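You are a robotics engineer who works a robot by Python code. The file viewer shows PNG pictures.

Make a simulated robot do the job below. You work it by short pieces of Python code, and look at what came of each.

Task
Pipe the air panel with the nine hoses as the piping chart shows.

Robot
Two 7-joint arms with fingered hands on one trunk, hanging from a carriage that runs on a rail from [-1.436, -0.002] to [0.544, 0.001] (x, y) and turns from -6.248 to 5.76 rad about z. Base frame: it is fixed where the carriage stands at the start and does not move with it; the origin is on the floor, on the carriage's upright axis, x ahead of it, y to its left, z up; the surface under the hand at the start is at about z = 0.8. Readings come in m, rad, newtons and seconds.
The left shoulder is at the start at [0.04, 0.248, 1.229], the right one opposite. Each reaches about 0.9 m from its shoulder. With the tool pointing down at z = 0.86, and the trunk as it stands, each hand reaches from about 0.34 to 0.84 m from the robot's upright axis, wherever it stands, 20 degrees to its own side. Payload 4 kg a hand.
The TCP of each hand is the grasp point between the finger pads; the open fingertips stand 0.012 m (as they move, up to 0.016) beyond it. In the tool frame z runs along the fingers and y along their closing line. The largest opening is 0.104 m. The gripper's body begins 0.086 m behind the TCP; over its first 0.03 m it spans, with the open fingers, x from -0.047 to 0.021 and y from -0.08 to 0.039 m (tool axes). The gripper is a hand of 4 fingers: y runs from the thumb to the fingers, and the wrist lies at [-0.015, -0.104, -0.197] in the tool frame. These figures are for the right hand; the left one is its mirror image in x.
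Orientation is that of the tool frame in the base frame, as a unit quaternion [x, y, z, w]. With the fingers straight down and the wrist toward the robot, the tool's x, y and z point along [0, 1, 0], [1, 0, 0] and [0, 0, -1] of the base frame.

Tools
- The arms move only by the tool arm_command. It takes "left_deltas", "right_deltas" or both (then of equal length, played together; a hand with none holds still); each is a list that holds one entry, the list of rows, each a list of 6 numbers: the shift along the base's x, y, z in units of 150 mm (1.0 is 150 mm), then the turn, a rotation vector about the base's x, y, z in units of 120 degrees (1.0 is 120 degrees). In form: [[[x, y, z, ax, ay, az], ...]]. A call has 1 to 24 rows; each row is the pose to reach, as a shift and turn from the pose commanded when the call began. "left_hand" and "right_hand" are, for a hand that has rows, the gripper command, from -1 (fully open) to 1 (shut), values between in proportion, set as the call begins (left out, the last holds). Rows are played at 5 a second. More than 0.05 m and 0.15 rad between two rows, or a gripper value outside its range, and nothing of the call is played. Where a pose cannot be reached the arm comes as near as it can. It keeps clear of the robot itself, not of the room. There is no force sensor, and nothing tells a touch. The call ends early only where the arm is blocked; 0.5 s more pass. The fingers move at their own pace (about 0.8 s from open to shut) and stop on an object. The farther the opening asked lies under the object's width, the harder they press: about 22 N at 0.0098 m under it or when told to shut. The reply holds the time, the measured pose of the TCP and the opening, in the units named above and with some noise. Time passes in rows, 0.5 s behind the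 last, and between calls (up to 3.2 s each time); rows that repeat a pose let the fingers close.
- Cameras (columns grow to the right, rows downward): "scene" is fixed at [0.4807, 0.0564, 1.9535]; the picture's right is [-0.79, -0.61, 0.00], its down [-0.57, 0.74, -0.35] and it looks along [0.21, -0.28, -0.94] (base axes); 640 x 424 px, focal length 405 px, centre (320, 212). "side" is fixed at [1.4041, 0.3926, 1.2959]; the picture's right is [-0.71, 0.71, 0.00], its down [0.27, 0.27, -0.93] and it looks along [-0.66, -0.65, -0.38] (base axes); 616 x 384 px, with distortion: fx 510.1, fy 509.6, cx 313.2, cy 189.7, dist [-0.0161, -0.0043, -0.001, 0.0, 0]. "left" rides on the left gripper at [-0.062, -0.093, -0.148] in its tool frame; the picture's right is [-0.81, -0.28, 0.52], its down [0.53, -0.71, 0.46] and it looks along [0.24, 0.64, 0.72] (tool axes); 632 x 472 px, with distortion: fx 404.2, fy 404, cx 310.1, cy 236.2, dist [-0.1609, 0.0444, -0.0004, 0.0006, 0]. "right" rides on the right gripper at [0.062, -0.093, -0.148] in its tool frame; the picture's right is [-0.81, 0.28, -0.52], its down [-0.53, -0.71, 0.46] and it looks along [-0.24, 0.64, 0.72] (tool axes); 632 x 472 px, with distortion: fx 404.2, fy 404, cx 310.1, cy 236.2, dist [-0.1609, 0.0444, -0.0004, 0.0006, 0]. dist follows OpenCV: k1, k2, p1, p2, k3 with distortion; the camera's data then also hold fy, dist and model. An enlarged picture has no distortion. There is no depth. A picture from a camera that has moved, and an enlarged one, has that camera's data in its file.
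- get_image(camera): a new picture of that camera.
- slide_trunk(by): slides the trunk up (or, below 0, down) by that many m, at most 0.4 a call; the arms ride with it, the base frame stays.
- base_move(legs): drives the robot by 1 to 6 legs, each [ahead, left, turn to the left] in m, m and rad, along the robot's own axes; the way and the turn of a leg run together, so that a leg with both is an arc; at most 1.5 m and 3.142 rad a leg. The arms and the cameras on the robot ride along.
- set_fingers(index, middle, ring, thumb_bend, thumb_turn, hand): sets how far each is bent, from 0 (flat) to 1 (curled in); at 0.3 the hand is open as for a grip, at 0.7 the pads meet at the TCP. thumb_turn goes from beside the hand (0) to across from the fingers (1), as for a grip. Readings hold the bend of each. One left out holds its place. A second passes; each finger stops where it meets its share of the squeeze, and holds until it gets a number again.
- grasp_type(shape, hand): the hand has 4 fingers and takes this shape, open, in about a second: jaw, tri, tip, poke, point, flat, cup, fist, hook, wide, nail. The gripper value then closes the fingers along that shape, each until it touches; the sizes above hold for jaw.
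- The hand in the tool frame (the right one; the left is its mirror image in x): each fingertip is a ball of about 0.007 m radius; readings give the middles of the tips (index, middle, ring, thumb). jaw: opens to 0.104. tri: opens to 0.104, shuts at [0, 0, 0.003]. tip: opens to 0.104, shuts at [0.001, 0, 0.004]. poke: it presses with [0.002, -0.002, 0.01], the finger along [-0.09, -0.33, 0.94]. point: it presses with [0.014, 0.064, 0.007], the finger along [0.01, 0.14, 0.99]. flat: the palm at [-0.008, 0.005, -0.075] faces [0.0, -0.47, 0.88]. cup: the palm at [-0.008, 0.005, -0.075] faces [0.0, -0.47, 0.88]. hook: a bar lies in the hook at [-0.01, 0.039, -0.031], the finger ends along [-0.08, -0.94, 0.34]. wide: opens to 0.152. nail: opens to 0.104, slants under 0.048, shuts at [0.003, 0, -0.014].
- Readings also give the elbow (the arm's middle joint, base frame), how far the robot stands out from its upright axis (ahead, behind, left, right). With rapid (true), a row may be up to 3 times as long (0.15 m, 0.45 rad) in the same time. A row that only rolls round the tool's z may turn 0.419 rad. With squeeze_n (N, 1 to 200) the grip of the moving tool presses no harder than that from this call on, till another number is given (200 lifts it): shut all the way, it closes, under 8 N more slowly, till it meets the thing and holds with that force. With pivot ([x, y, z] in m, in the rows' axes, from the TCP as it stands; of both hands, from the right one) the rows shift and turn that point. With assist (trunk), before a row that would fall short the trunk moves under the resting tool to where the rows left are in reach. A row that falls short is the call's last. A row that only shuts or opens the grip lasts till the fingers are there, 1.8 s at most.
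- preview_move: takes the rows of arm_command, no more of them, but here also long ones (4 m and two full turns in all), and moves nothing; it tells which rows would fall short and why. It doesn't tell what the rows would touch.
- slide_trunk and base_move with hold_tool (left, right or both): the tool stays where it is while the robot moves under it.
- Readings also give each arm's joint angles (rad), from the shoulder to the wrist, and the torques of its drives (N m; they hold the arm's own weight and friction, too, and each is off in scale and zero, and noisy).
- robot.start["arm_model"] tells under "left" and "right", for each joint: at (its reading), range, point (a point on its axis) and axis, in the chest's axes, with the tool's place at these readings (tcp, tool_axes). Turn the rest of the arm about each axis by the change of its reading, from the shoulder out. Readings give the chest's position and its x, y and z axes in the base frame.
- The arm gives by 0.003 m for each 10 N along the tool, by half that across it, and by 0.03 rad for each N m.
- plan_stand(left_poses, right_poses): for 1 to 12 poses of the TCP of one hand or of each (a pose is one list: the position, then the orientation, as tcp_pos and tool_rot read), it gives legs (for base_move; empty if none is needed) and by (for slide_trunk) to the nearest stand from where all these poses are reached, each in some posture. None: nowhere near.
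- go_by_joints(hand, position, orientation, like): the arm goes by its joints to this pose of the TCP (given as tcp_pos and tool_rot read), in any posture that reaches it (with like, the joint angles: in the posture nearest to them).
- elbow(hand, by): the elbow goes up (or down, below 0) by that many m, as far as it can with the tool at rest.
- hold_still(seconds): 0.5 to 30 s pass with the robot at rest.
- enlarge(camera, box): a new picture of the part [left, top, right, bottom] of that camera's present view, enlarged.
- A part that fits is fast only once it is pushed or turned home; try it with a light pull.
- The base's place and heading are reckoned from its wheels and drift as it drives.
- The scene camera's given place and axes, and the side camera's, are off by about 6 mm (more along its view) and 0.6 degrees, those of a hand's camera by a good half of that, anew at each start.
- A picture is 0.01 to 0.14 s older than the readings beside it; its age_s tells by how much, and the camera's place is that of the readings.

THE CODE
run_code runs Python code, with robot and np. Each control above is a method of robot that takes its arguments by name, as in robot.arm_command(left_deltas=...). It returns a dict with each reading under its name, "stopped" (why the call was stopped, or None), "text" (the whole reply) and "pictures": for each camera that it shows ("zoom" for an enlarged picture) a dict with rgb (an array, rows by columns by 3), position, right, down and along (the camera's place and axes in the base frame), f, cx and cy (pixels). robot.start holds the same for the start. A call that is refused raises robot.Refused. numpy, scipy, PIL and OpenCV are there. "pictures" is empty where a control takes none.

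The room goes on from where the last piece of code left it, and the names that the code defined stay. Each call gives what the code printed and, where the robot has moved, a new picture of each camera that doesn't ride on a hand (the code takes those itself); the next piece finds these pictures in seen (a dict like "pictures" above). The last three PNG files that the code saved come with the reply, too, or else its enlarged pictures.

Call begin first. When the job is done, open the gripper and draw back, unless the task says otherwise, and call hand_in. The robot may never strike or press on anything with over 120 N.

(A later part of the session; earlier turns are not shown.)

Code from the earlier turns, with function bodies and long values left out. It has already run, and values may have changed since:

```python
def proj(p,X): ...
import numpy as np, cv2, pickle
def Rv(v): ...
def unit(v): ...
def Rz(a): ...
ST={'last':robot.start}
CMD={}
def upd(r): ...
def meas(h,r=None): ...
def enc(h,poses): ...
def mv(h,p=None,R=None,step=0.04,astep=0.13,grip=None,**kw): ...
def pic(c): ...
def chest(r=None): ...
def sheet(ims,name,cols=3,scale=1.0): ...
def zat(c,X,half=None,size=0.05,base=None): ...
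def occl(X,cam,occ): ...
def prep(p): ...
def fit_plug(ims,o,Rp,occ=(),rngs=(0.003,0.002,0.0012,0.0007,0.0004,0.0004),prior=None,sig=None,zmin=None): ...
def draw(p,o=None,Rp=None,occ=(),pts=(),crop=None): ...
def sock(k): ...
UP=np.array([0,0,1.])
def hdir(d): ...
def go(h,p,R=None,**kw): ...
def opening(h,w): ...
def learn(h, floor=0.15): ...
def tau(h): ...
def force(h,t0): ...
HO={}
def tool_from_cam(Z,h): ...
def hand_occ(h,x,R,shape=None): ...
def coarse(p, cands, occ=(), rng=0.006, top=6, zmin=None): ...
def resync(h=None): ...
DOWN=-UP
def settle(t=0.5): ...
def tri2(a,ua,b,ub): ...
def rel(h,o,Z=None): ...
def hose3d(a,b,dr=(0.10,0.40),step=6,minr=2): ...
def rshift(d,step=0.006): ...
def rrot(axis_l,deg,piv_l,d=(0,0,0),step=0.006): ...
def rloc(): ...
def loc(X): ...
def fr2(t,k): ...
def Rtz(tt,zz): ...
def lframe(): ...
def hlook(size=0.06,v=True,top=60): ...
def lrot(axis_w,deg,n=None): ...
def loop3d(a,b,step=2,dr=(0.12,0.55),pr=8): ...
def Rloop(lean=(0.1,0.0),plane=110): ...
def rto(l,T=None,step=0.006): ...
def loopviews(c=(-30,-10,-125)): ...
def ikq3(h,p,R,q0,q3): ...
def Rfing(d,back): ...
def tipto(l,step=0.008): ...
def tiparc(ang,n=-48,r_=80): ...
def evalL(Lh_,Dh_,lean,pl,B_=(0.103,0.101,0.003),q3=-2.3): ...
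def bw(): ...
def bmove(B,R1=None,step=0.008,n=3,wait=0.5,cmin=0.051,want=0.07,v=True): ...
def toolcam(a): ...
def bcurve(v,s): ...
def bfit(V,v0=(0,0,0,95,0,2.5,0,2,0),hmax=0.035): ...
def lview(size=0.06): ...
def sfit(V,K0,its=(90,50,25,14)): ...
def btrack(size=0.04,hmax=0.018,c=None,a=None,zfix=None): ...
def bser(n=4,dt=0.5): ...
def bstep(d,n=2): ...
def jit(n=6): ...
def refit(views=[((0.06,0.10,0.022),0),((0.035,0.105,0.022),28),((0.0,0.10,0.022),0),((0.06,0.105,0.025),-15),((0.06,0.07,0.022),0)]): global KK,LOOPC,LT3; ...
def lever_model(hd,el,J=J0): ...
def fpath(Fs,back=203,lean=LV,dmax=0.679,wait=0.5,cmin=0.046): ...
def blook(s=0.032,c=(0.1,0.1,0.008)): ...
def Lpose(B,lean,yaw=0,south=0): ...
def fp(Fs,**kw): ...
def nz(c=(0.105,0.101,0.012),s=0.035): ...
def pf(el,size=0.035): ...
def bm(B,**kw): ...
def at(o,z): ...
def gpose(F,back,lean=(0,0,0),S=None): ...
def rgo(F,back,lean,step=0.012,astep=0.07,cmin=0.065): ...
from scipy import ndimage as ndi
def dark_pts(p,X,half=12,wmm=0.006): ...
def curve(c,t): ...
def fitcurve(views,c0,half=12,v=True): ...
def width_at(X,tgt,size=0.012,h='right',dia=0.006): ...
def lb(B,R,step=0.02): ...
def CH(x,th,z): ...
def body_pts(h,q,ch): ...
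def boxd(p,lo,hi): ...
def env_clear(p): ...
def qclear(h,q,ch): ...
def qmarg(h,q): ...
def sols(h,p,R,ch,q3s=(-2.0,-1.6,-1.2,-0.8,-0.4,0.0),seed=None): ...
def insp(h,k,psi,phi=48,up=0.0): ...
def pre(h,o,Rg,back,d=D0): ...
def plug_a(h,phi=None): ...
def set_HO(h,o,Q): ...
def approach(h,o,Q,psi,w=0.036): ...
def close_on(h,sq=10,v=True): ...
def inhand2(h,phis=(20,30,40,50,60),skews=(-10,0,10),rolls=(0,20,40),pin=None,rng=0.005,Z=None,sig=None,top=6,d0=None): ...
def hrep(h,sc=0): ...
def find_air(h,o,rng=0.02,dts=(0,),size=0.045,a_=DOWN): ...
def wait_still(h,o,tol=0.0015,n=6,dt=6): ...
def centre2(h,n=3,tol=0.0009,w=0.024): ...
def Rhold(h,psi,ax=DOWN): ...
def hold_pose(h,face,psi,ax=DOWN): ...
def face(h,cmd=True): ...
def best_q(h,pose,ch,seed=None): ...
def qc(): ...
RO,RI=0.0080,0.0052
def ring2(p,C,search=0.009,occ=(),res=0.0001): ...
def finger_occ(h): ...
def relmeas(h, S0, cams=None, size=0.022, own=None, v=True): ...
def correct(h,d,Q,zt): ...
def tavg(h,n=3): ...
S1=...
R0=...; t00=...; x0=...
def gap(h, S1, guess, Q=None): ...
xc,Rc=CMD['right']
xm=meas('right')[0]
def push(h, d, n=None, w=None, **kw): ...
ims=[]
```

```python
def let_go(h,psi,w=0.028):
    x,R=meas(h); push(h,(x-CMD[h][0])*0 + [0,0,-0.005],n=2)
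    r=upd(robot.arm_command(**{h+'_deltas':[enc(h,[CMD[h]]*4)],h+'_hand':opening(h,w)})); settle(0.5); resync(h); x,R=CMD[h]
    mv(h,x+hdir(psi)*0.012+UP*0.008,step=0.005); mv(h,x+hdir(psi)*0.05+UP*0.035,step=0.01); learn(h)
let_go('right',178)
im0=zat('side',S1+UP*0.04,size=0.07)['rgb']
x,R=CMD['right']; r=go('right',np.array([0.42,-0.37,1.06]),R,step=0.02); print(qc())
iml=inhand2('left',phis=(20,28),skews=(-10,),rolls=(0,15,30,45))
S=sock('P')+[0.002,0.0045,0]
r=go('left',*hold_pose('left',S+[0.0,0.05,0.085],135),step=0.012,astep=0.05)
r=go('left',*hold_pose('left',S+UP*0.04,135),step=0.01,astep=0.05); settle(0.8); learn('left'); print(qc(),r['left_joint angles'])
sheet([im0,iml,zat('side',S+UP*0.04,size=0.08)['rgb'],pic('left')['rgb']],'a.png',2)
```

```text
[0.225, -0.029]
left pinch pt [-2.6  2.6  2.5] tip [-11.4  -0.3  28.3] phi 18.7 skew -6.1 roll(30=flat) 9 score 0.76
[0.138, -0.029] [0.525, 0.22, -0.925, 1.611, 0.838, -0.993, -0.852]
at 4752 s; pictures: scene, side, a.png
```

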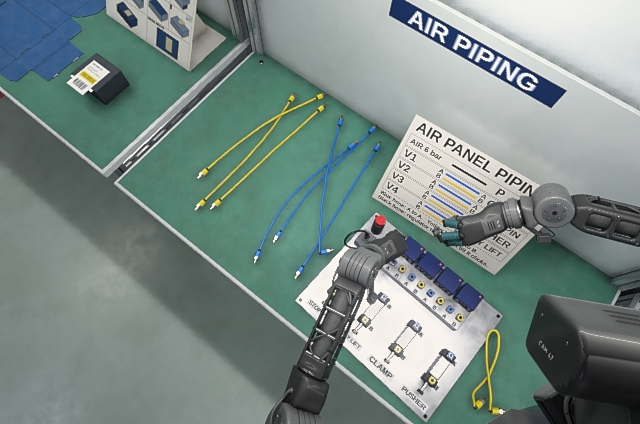

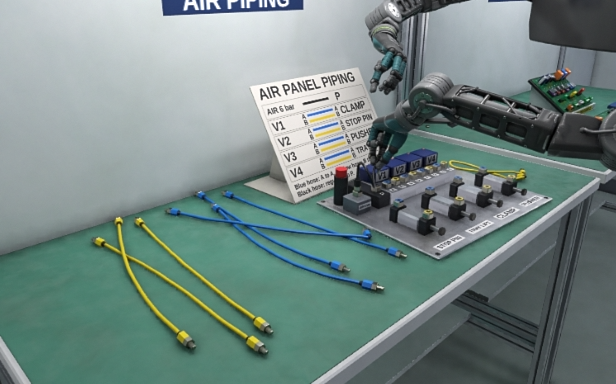

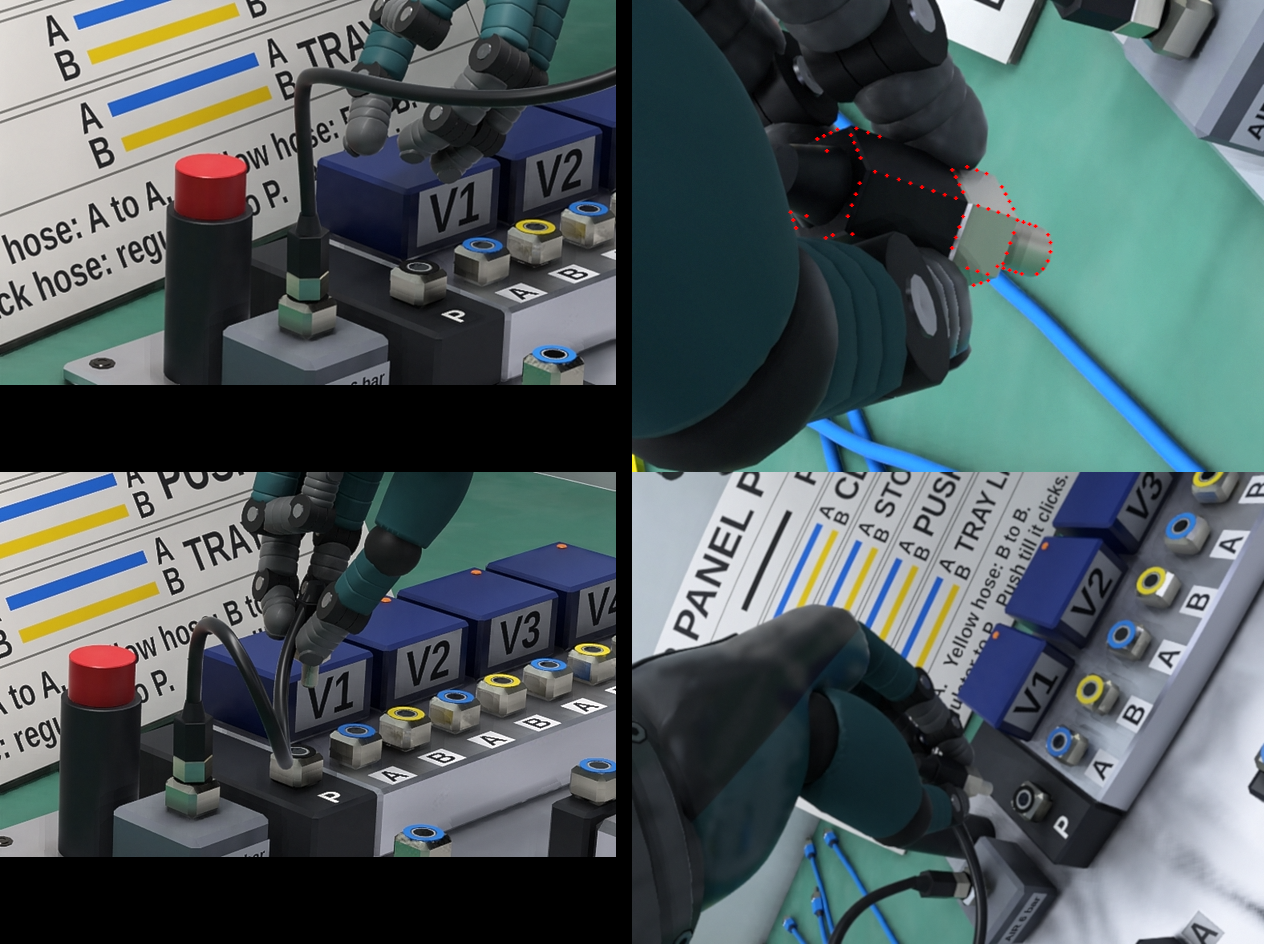

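```python
q=np.array(ST['last']['right_joint angles']); print(q,ST['last']['right_joint torques'],ST['last']['right_elbow'],np.round(meas('right')[0]-CMD['right'][0],4))
for p_,r_ in body_pts('right',q,chest())[0]: print(np.round(p_,3),r_,round(env_clear(p_)-r_,3))
sheet([zat('scene',(0.0,-0.55,1.15),size=0.2)['rgb'],zat('side',(0.0,-0.55,1.15),size=0.2)['rgb']],'a.png',2)
```

```text
[ 0.152  1.435 -0.445  2.244  1.955 -0.576 -1.55 ] [7.91, 9.91, 7.36, 3.05, 0.57, 0.57, 0.05] [-0.0519, -0.5486, 1.2658] [0.0006 0.     0.0009]
[ 0.007 -0.365  1.299] 0.06 0.159
[-0.022 -0.457  1.283] 0.06 0.064
[-0.052 -0.549  1.268] 0.06 -0.029
[ 0.06  -0.523  1.249] 0.055 0.077
[ 0.172 -0.498  1.23 ] 0.055 0.102
[ 0.288 -0.471  1.21 ] 0.055 0.129
[ 0.261 -0.436  1.129] 0.025 0.139
[ 0.334 -0.42   1.172] 0.04 0.158
at 4752 s; pictures: a.png
```

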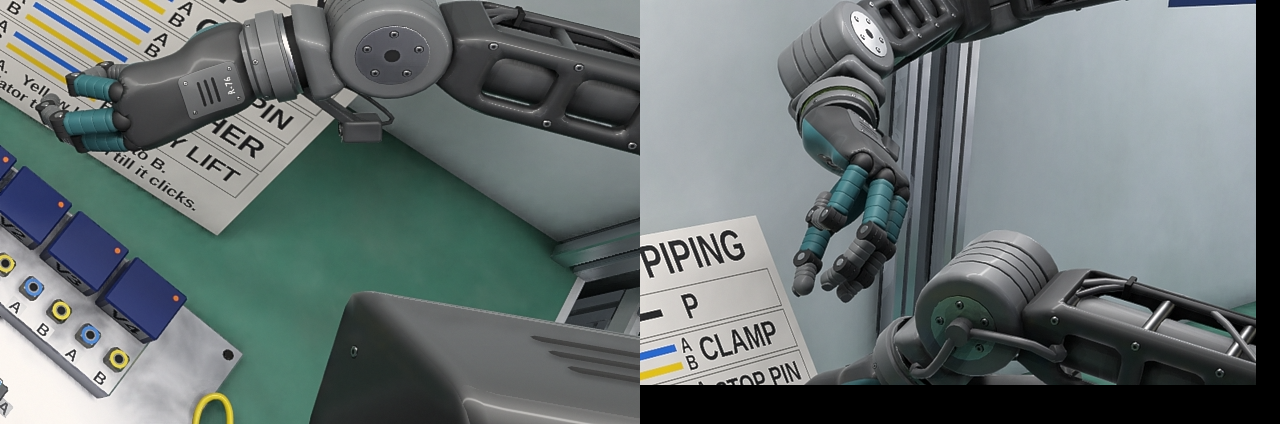

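```python
r=upd(robot.elbow(hand='right',by=-0.15)); print(r['right_elbow'],r['right_joint angles'],qc())
def line_up(h,S,psi,cams=('side',),n=3):
    r=go(h,*hold_pose(h,S+UP*0.020,psi),step=0.006,astep=0.04); settle(0.8)
    d,d0,S1,Q,ims=relmeas(h,S,cams=list(cams))
    for i in range(n):
        if d[2]<0.0045 and np.hypot(*d[:2])<0.0007 and np.linalg.norm(Q[:2,2])<0.035: break
        correct(h,d,Q,0.003); settle(0.8); d,d0,S1,Q,ims=relmeas(h,S1,cams=list(cams))
    return d,S1,Q,ims
d,S1,Q,ims=line_up('left',S,135,cams=('side','right'))
sheet(ims,'a.png',2)
```

```text
[-0.0514, -0.479, 1.122] [-0.122, 0.911, 0.035, 2.244, 1.574, -1.061, -1.421] [0.139, 0.03]
left pinch pt [-2.8  2.9  2.5] tip [-11.4  -1.2  28.3] phi 18.4 skew -8.6 roll(30=flat) 9 score 0.7
 own d [ 1.5 -0.7  7. ] ring 0.98 0.972 tilt [1.6 1.9]
  side d [-1.8  1.3  9.4] ring 0.88 plug 0.51 
  right d [0.9 0.8 7.8] ring 0.94 plug 0.26 NOT USED
 fused d [ 0.4  2.8 10.3] n 2
left pinch pt [-2.8  2.9  2.6] tip [-11.2  -1.2  28.5] phi 17.9 skew -8.7 roll(30=flat) 9 score 0.74
 own d [ 1.4 -3.3 -0.7] ring 0.93 0.968 tilt [ 0.4 -0.1]
  side d [-1.8 -0.7  0.3] ring 0.85 plug 0.42 
  right d [-2.   0.6 -2.1] ring 0.83 plug 0.3 NOT USED
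 fused d [0.4 0.3 1.8] n 2
at 4757 s; pictures: scene, side, a.png
```

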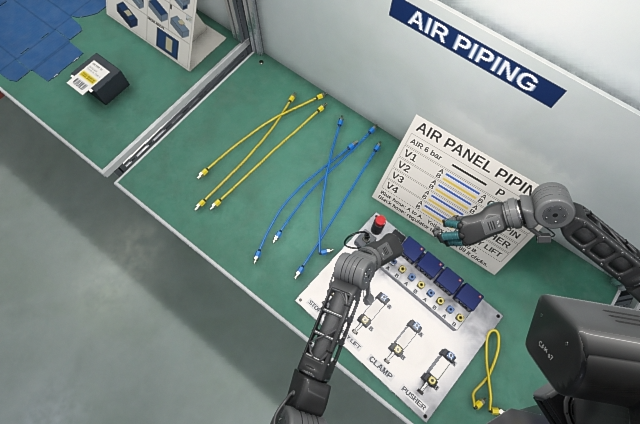

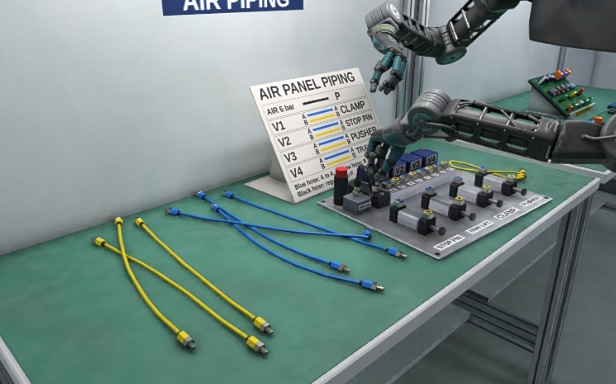

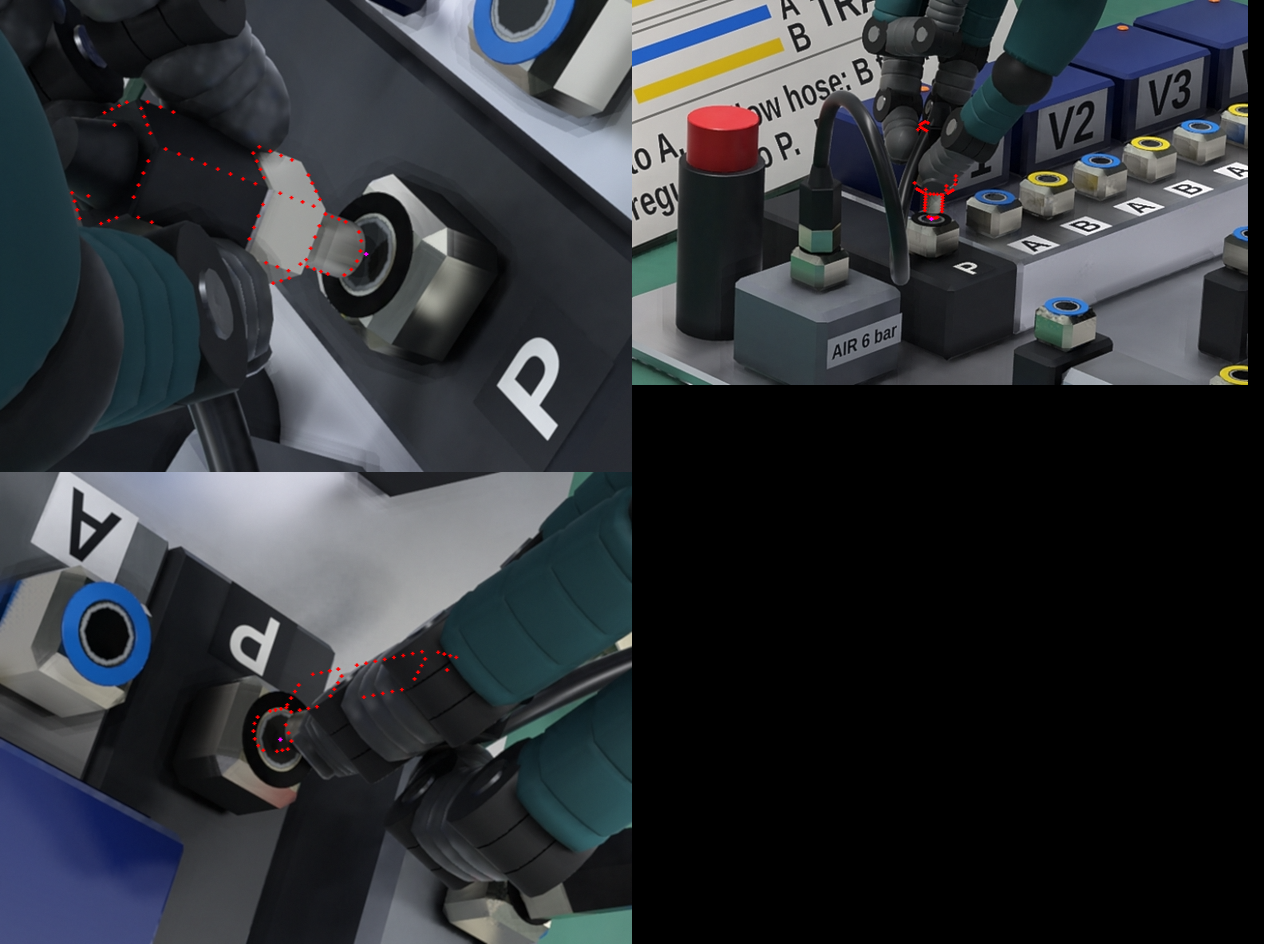

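```python
def press(h,S1,d,maxdep=0.030,v=True):
    push(h,-d*[1,1,0]*0.7+DOWN*max(0,d[2]-0.001)); settle(0.5); t00=tau(h); xm0=meas(h)[0]; xc0=CMD[h][0].copy(); dep=-min(d[2],0.001); ims=[]; ST['t00']=t00
    push(h,DOWN*0.005); dep+=0.005; F=force(h,t00); g,s,sc,tl,sl,im=gap(h,S1,0); print('in',round(dep*1000),'F',np.round(F,1),'gap',round(g*1000,1),'tilt',np.round(tl,1),'slip',round(sl*1000,1)); ims.append(im)
    if g>0.0105 and F[2]>4: print('did not enter'); push(h,UP*0.007); return False,ims
    upd(robot.arm_command(**{h+'_deltas':[enc(h,[CMD[h]]*2)],h+'_hand':1.0},squeeze_n=200))
    seat=0
    while dep<maxdep:
        e=(meas(h)[0]-xm0)*[1,1,0]; lat=-0.6*e-0.00012*np.r_[-tl,0]*1.0
        stp=0.004 if g>0.006 else 0.003
        push(h,lat+DOWN*stp); dep+=stp; F=force(h,t00); g,s,sc,tl,sl,im=gap(h,S1,0); ims.append(im)
        print('in',round(dep*1000),'F',np.round(F,1),'lat',np.round((meas(h)[0]-xm0)*1000,1),'gap',round(g*1000,1),round(s,2),round(sc,2),'tilt',np.round(tl,1),'slip',round(sl*1000,1))
        if seat or F[2]>28 or sl<-0.007: break
        if g<0.0011: seat=1
    ST['xm0']=xm0; ST['xc0']=xc0
    return bool(seat),ims
def pull(h,S1,want=6):
    xm=meas(h)[0]; t00=ST['t00']; ims=[]
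    off=ST['xc0']-ST['xm0']; push(h,xm+off-CMD[h][0]+UP*0.001,n=4)
    for i in range(3):
        push(h,UP*0.003,n=2); F=force(h,t00)
        if F[2]<-want: break
    g,s,sc,tl,sl,im=gap(h,S1,0); print('pull F',np.round(F,1),'rose',round((meas(h)[0]-xm)[2]*1000,1),'gap',round(g*1000,1),round(s,2),round(sc,2),'tilt',np.round(tl,1))
    return g,im
ok,ims=press('left',S1,d)
if ok: g,im=pull('left',S1); ims.append(im)
sheet([ims[0]]+ims[-2:]+[zat('side',S1+UP*0.012,size=0.03)['rgb']],'a.png',2)
```

```text
in 4 F [ 0.7 -1.4  1.2] gap 9.5 tilt [ 1.  -0.9] slip 0.2
in 8 F [-4.1  6.4  9.8] lat [ 0.  -0.5 -7.6] gap 8.2 0.76 0.92 tilt [0.9 2.8] slip -0.6
in 12 F [-4.5  6.3 12.3] lat [-1.4 -0.9 -9.3] gap 6.1 0.79 0.85 tilt [0.6 2.9] slip -0.9
in 16 F [-6.6  7.4 17.4] lat [  1.2  -1.  -11.1] gap 4.8 0.77 0.9 tilt [-0.4  2.5] slip -1.2
in 19 F [-6.9 10.  21.1] lat [ -1.3  -0.6 -12.3] gap 4.0 0.82 0.88 tilt [-0.7  3.7] slip -1.4
in 22 F [-9.9 10.4 20.4] lat [ -0.9   1.1 -15. ] gap 1.6 0.83 0.66 tilt [-0.3  1.9] slip -2.6
in 25 F [-11.5  15.6  28.3] lat [ -1.2  -1.5 -16.9] gap 0.4 0.85 0.66 tilt [-1.   2.3] slip -3.3
at 4766 s; pictures: scene, side, a.png
```

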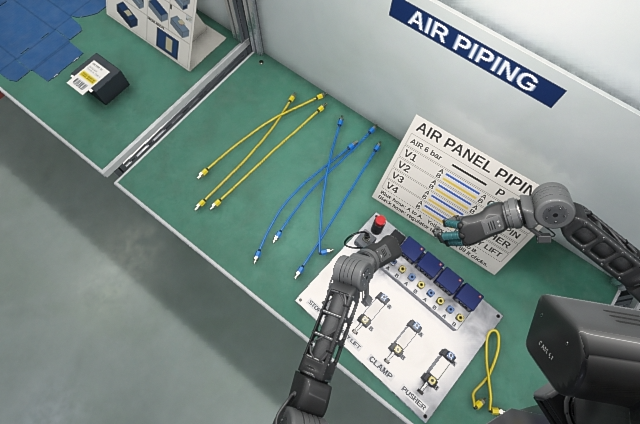

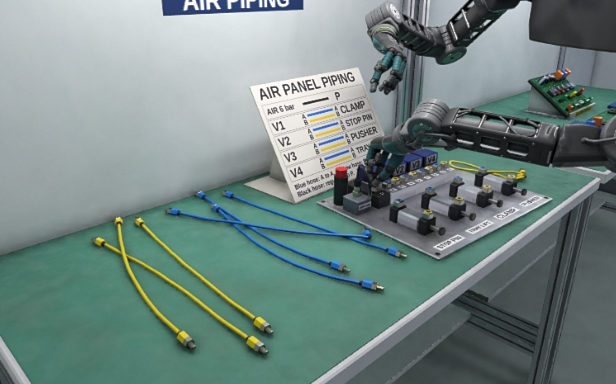

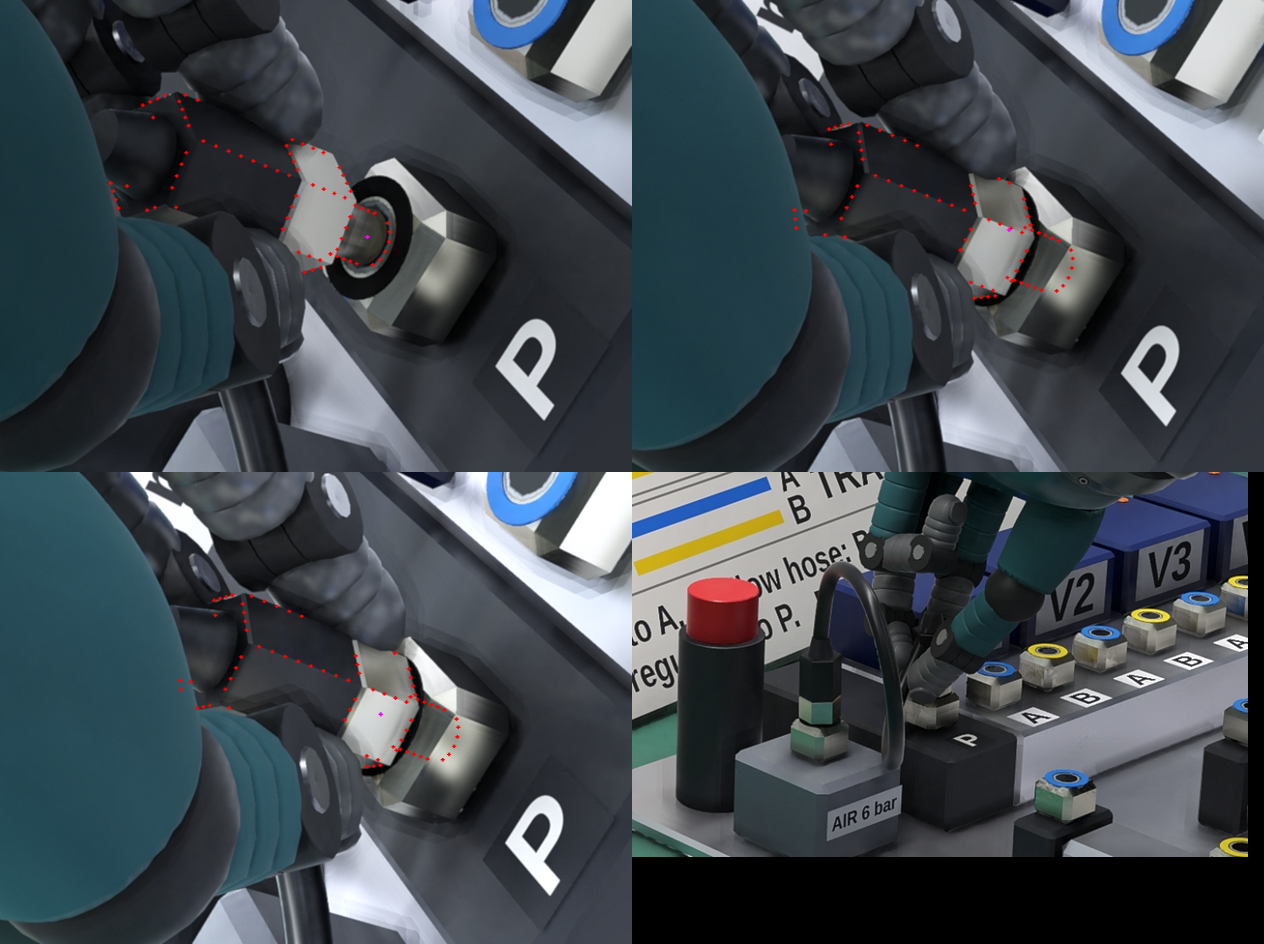

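```python
g,im=pull('left',S1,8)
push('left',UP*0.003); F=force('left',ST['t00']); g,s,sc,tl,sl,im2=gap('left',S1,0); print(np.round(F,1),round(g*1000,1),np.round(tl,1),round(sl*1000,1))
ims=[im,im2]
if g<0.0012:
    let_go('left',135); x,R=CMD['left']; mv('left',x+UP*0.05+hdir(100)*0.03,step=0.015); settle(1)
    ims+= [zat('side',S1+UP*0.02+[0.03,0,0],size=0.05)['rgb'],zat('left',S1+UP*0.02+[0.02,0,0],size=0.06)['rgb']]
sheet(ims,'a.png',2)
```

```text
pull F [  4.4  -6.1 -14.1] rose 2.4 gap 0.3 0.81 0.64 tilt [3.2 1.1]
[  5.5 -11.  -19.2] 2.0 [ 3.8 -0.3] -0.1
at 4769 s; pictures: scene, side, a.png
```

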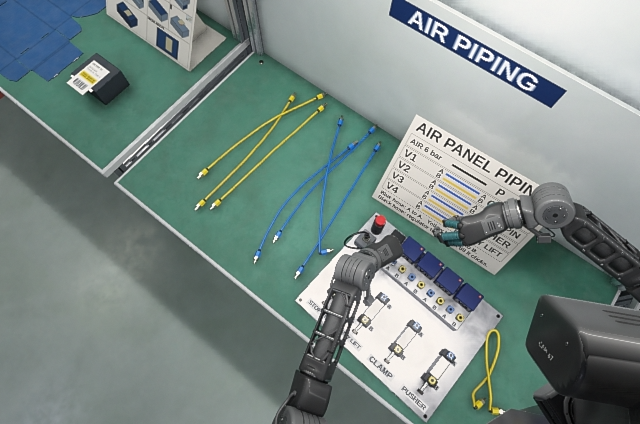

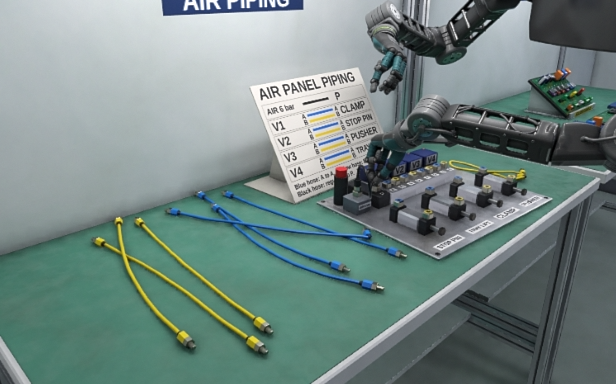

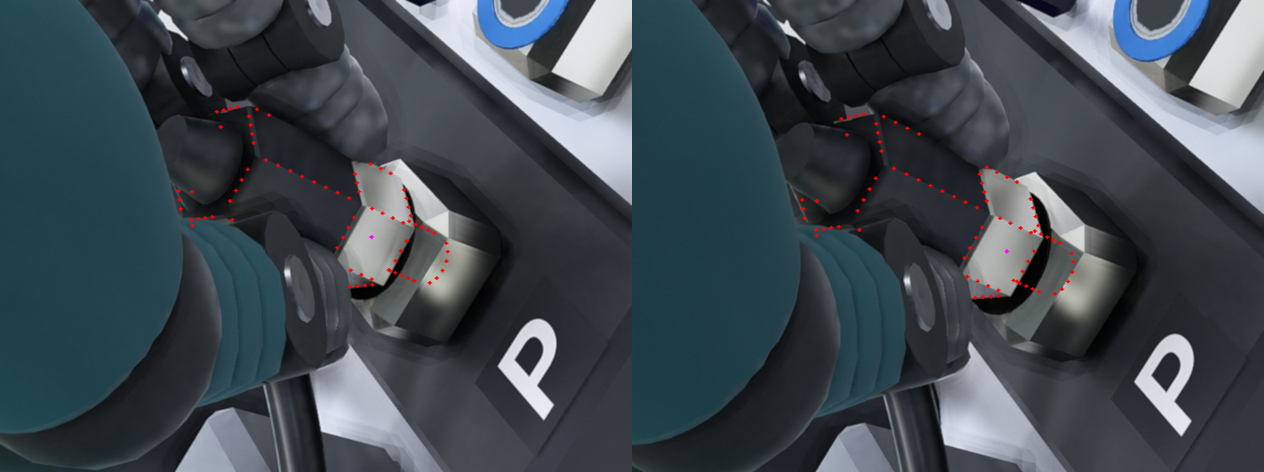

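```python
ims=[]
for dv in (0.004,0.003):
    push('left',DOWN*dv); F=force('left',ST['t00']); g,s,sc,tl,sl,im2=gap('left',S1,0); print(np.round(F,1),round(g*1000,1),round(sc,2),np.round(tl,1),round(sl*1000,1)); ims.append(im2)
sheet(ims,'a.png',2)
```

```text
[ 3.2 -3.2 -5.9] 2.7 0.92 [2.7 1.4] -0.1
[0.7 3.1 4.1] 2.7 0.92 [2.9 1.8] -0.0
at 4771 s; pictures: scene, side, a.png
```

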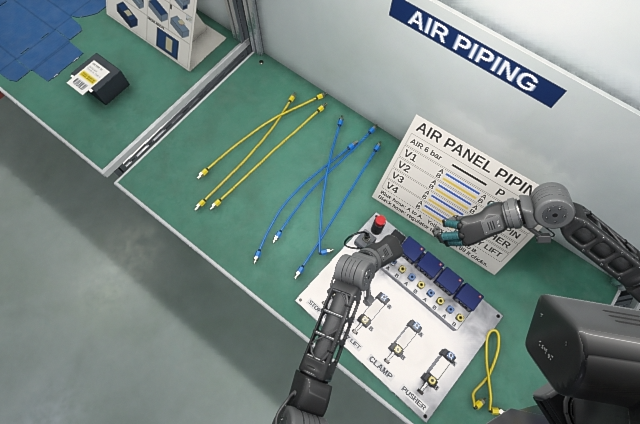

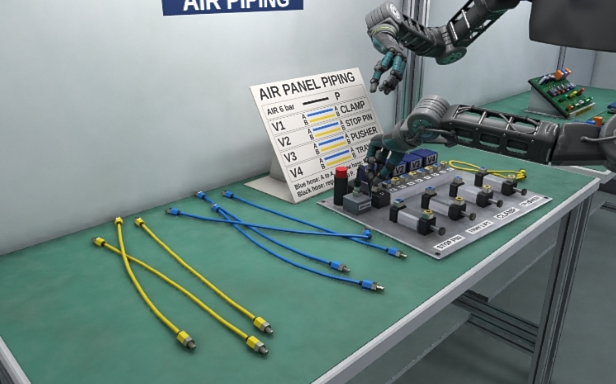

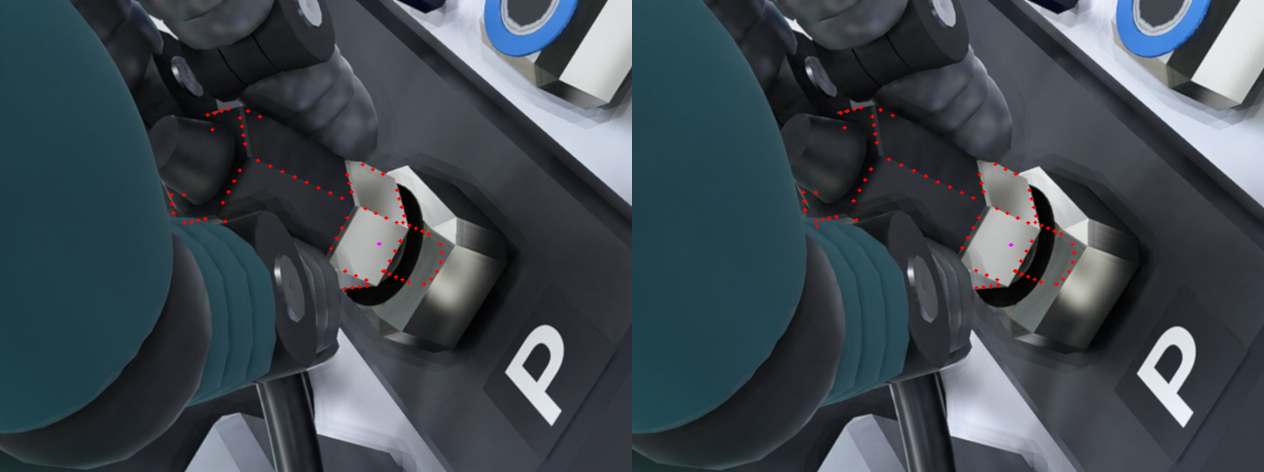

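```python
ims=[]; z0_=CMD['left'][0][2]
for dv in (0.005,0.003,0.003,0.003,0.002):
    e=(meas('left')[0]-ST['xm0'])*[1,1,0]
    push('left',DOWN*dv-0.5*e); F=force('left',ST['t00']); g,s,sc,tl,sl,im2=gap('left',S1,0); dfl=(meas('left')[0]-CMD['left'][0])-(ST['xm0']-ST['xc0'])
    print(np.round(F,1),'defl',np.round(dfl*1000,1),'gap',round(g*1000,1),round(sc,2),np.round(tl,1),'slip',round(sl*1000,1)); ims.append(im2)
    if F[2]>42 or sl<-0.006: break
sheet(ims[-4:],'a.png',2)
```

```text
[-1.4  6.4 14.9] defl [-0.  -0.   5.5] gap 3.6 0.92 [2.  0.7] slip -1.4
[-3.5  9.6 17.5] defl [-0.8 -1.3  6.3] gap 0.7 0.71 [1.  4.3] slip -1.3
[-5.6 13.1 24.5] defl [-1.  -0.9  8.3] gap 2.1 0.69 [1.1 0.8] slip -1.0
[-7.2 16.1 30.2] defl [-0.9 -1.  11.9] gap 2.3 0.67 [0.8 0. ] slip -2.6
[-7.8 18.2 32.8] defl [-0.8 -1.2 13.6] gap 2.3 0.67 [ 0.7 -0.4] slip -3.0
at 4775 s; pictures: scene, side, a.png
```

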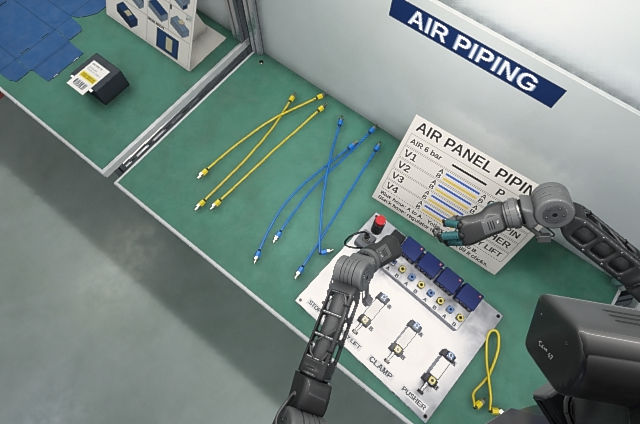

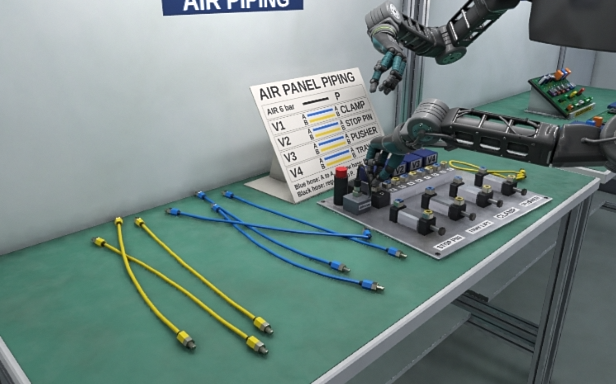

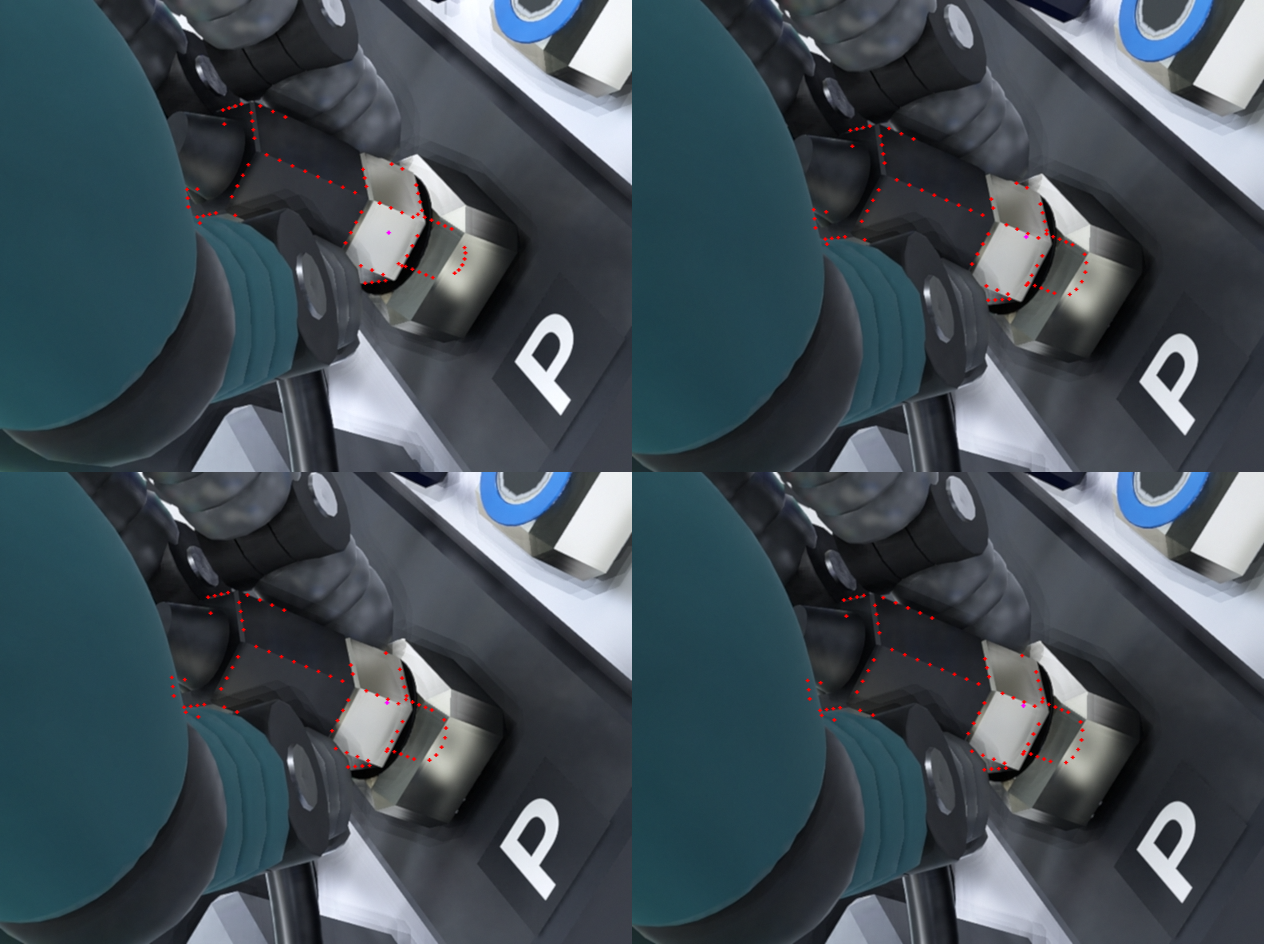

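```python
def ring1d(Z,o,Q,occ,S_z=None):
    f=prep(Z); A=np.radians(np.arange(0,360,6)); U=np.c_[np.cos(A),np.sin(A),0*A]; gs=np.arange(-0.002,0.0135,0.0001); sc=[]
    cam=Z['position']; an=np.radians(np.arange(6)*60+30); nf=np.c_[np.cos(an),np.sin(an),0*an]; ts=np.arange(0.0,0.04,0.0007)
    for g in gs:
        c=o+Q[:,2]*g; tot=0
        for r_,w_ in ((RO,1.0),(RI,0.6)):
            X=c+U*r_; D=cam-X; D/=np.linalg.norm(D,axis=1)[:,None]; L=(X[:,None]+D[:,None]*ts[None,:,None]-o)@Q
            hid=(((L@nf.T).max(-1)<0.0075)&(L[...,2]<0.0004)&(L[...,2]>-0.027)).any(1)|((np.hypot(L[...,0],L[...,1])<0.0038)&(L[...,2]>0)&(L[...,2]<g)).any(1)
            k=~hid&occl(X,cam,occ)
            if k.sum()<3: continue
            a=proj(Z,c+U[k]*(r_-0.00035)).astype(np.float32); b=proj(Z,c+U[k]*(r_+0.00035)).astype(np.float32); m=proj(Z,c+U[k]*(RO+RI)/2).astype(np.float32)
            va=cv2.remap(f,a[None,:,0],a[None,:,1],cv2.INTER_LINEAR)[0]; vb=cv2.remap(f,b[None,:,0],b[None,:,1],cv2.INTER_LINEAR)[0]
            tot+=w_*np.clip(np.linalg.norm(va-vb,axis=1)/30,0,1).sum()
        sc.append(tot)
    sc=ndi.gaussian_filter1d(np.array(sc),1.5); i=sc.argmax(); return gs[i],sc[i]
def gap(h,S1,guess=0,Q=None):
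    Z=zat(h,S1+UP*0.010,size=0.028); x,R=tool_from_cam(Z,h); occ=hand_occ(h,x,R); Q=R@HO[h][1] if Q is None else Q
    o=x+R@HO[h][0]; cs=coarse(Z,[(o,Q@Rz(dr)) for dr in (0,-10,10)],occ,0.005,3,S1[2]+0.001)
    o,Q,s=max([fit_plug([Z],c[1],c[2],occ,rngs=(0.001,0.0007,0.0004,0.0004),sig=[0.001]*3+[0.1]*3,zmin=S1[2]+0.001) for c in cs],key=lambda r:r[2])
    g,sc=ring1d(Z,o,Q,occ); slip=R.T@(o-x)-HO[h][0]; c=o+Q[:,2]*g; A=np.radians(np.arange(0,360,15))
    im=draw(Z,o,Q,occ)
    for u,v in proj(Z,c+np.c_[np.cos(A),np.sin(A),0*A]*RO): cv2.circle(im,(int(u),int(v)),1,(0,255,0),-1)
    return g,s,sc,np.degrees(Q[:2,2]),slip@HO[h][1][:,2],im
ims=[]
def rep(h,lab=''):
    F=force(h,ST['t00']); g,s,sc,tl,sl,im=gap(h,S1); dfl=(meas(h)[0]-CMD[h][0])-(ST['xm0']-ST['xc0'])
    print(lab,'F',np.round(F,1),'defl',np.round(dfl*1000,1),'gap',round(g*1000,1),round(s,2),round(sc),'tilt',np.round(tl,1),'slip',round(sl*1000,1)); return F,g,sl,tl,dfl,im
ims.append(rep('left','pushed')[-1])
xm=meas('left')[0]; push('left',xm+ST['xc0']-ST['xm0']-CMD['left'][0],n=5); ims.append(rep('left','rest')[-1])
for i in range(4):
    push('left',UP*0.003); F,g,sl,tl,dfl,im=rep('left','pull'); ims.append(im)
    if F[2]<-21 or g>0.002: break
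sheet(ims[:2]+ims[-2:],'a.png',2)
```

```text
pushed F [-7.8 18.2 32.8] defl [-0.8 -1.2 13.6] gap 13.4 0.78 38 tilt [ 0.7 -0.5] slip -3.2
rest F [ 0.7 -3.  -0.3] defl [-0.6 -0.1  0.8] gap 13.1 0.79 41 tilt [1.1 1.7] slip -1.7
pull F [ 3.6 -5.9 -5.1] defl [-0.7  0.3 -1.6] gap 13.4 0.81 44 tilt [2.4 0.3] slip -1.0
at 4777 s; pictures: scene, side, a.png
```

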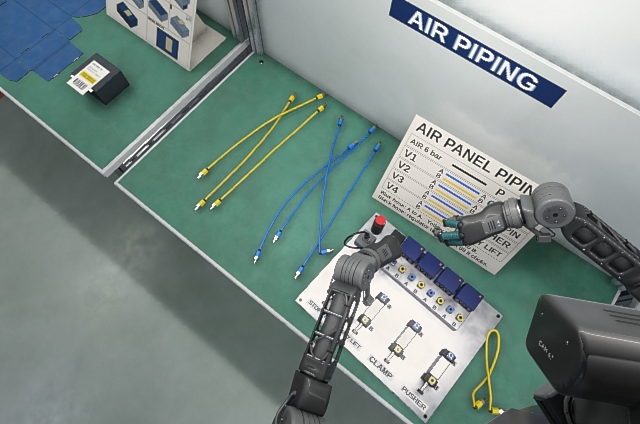

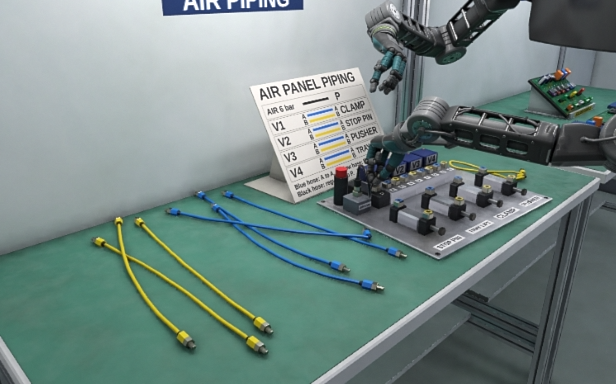

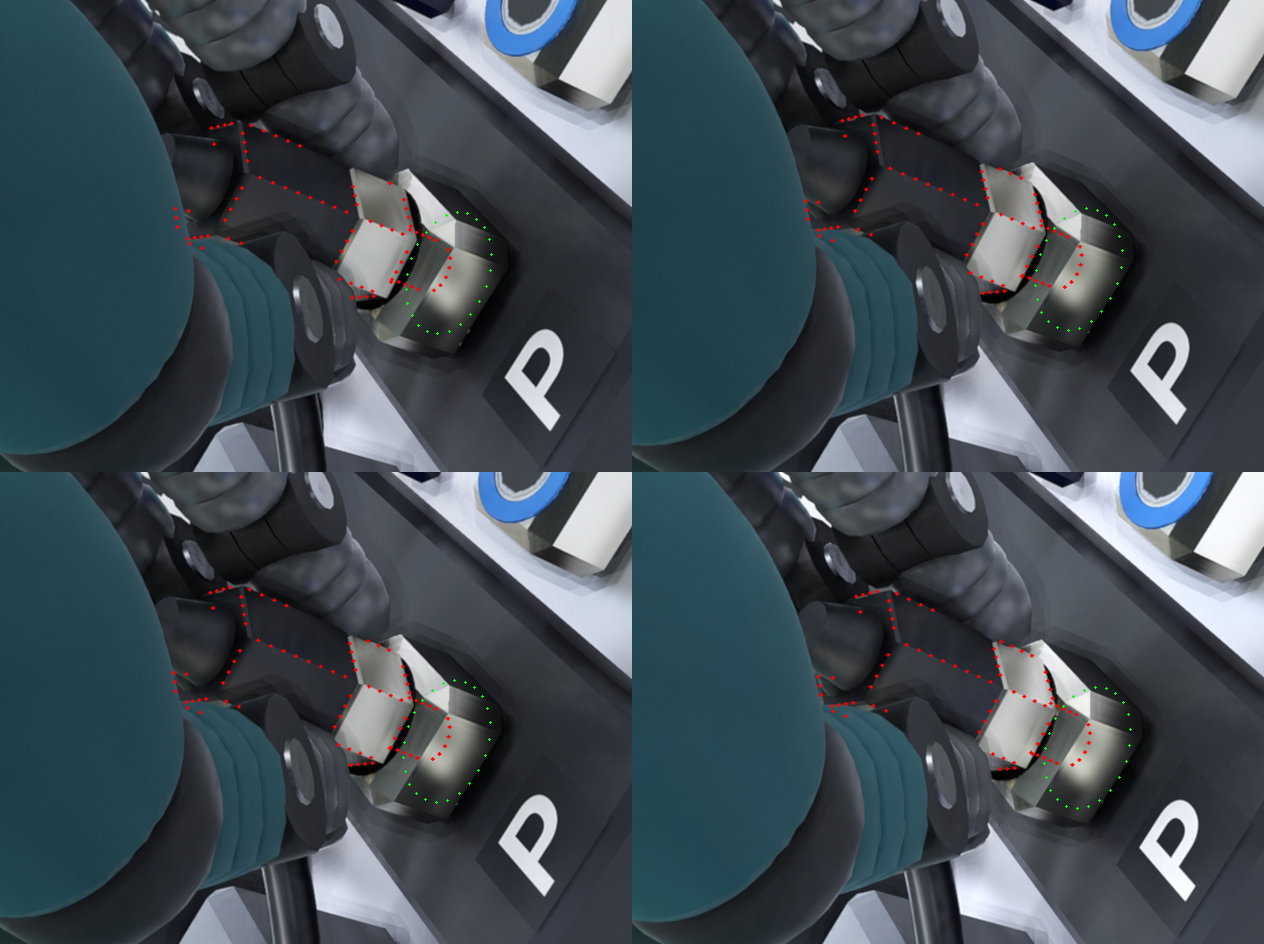

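```python
def ringness(Z,col):
    f=cv2.GaussianBlur(Z['rgb'].astype(np.float32),(0,0),1.0); R_,G_,B_=f[...,0],f[...,1],f[...,2]
    if col=='K': return np.clip((60-f.max(2))/30,0,1)
    if col=='A': return np.clip(((B_-R_)/(B_+10)-0.25)/0.25,0,1)
    return np.clip(((np.minimum(R_,G_)-B_)/(G_+10)-0.3)/0.25,0,1)
def ring1d(Z,o,Q,occ,g0,col):
    f=ringness(Z,col); A=np.radians(np.arange(0,360,5)); U=np.c_[np.cos(A),np.sin(A),0*A]; gs=np.arange(max(-0.0015,g0-0.0045),g0+0.0045,0.0001); sc=[]
    cam=Z['position']; an=np.radians(np.arange(6)*60+30); nf=np.c_[np.cos(an),np.sin(an),0*an]; ts=np.arange(0.0,0.04,0.0007)
    near=U@unit((cam-o)*[1,1,0])>0.15
    for g in gs:
        c=o+Q[:,2]*g; X=c+U*(RO-0.0004); D=cam-X; D/=np.linalg.norm(D,axis=1)[:,None]; L=(X[:,None]+D[:,None]*ts[None,:,None]-o)@Q
        hid=(((L@nf.T).max(-1)<0.007)&(L[...,2]<0.0)&(L[...,2]>-0.027)).any(1); k=~hid&near&occl(X,cam,occ)
        if k.sum()<4: sc.append(0); continue
        a=proj(Z,X[k]).astype(np.float32); b=proj(Z,c+U[k]*(RO+0.0005)+DOWN*0.0005).astype(np.float32)
        sc.append((cv2.remap(f,a[None,:,0],a[None,:,1],cv2.INTER_LINEAR)[0]-cv2.remap(f,b[None,:,0],b[None,:,1],cv2.INTER_LINEAR)[0]).sum()/(k.sum()+3))
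    sc=ndi.gaussian_filter1d(np.array(sc,float),2); i=sc.argmax(); return gs[i],sc[i]
ST['col']='K'
def gap(h,S1,guess=0,Q=None):
    Z=zat(h,S1+UP*0.010,size=0.028); x,R=tool_from_cam(Z,h); occ=hand_occ(h,x,R); Q=R@HO[h][1] if Q is None else Q
    o=x+R@HO[h][0]; cs=coarse(Z,[(o,Q@Rz(dr)) for dr in (0,-10,10)],occ,0.005,3,S1[2]+0.001)
    o,Q,s=max([fit_plug([Z],c[1],c[2],occ,rngs=(0.001,0.0007,0.0004,0.0004),sig=[0.001]*3+[0.1]*3,zmin=S1[2]+0.001) for c in cs],key=lambda r:r[2])
    cam=Z['position']; g0=(cam+(o-cam)*np.linalg.norm((S1-cam)[:2])/np.linalg.norm((o-cam)[:2]))[2]-S1[2]
    g,sc=ring1d(Z,o,Q,occ,max(g0,0.001),ST['col']); slip=R.T@(o-x)-HO[h][0]; c=o+Q[:,2]*g; A=np.radians(np.arange(0,360,15))
    im=draw(Z,o,Q,occ); ST['g0']=g0
    for u,v in proj(Z,c+np.c_[np.cos(A),np.sin(A),0*A]*RO): cv2.circle(im,(int(u),int(v)),1,(0,255,0),-1)
    return g,s,sc,np.degrees(Q[:2,2]),slip@HO[h][1][:,2],im
def rep(h,lab=''):
    F=force(h,ST['t00']); g,s,sc,tl,sl,im=gap(h,ST['S1']); dfl=(meas(h)[0]-CMD[h][0])-(ST['xm0']-ST['xc0'])
    print(lab,'F',np.round(F,1),'defl',np.round(dfl*1000,1),'gap',round(g*1000,1),'(',round(ST['g0']*1000,1),')',round(s,2),round(sc,2),'tilt',np.round(tl,1),'slip',round(sl*1000,1)); return F,g,sl,tl,dfl,im
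ST['S1']=S1; ims=[rep('left','now')[-1]]
for i in range(4):
    push('left',UP*0.0025); F,g,sl,tl,dfl,im=rep('left','pull'); ims.append(im)
    if F[2]<-23 or g>0.002: break
sheet(ims[:1]+ims[-3:],'a.png',2)
```

```text
now F [ 3.6 -5.9 -5.1] defl [-0.7  0.3 -1.6] gap 0.1 ( 0.3 ) 0.81 0.6 tilt [2.5 0.3] slip -1.0
pull F [  3.8  -8.7 -10.3] defl [-1.4  0.6 -3.8] gap 0.2 ( 0.7 ) 0.77 0.54 tilt [ 3.4 -0.5] slip -0.8
pull F [  3.4  -9.5 -13.7] defl [-0.4 -0.1 -5.8] gap 0.3 ( 1.0 ) 0.75 0.49 tilt [ 3.4 -2. ] slip -0.8
pull F [  6.1 -13.6 -17.9] defl [ 0.3  1.9 -8.1] gap 0.4 ( 1.1 ) 0.76 0.52 tilt [ 3.6 -2.4] slip -0.6
pull F [  4.8 -13.7 -19.9] defl [-2.7  2.4 -7.7] gap 1.0 ( 1.7 ) 0.78 0.75 tilt [ 3.5 -2.8] slip -0.3
at 4780 s; pictures: scene, side, a.png
```

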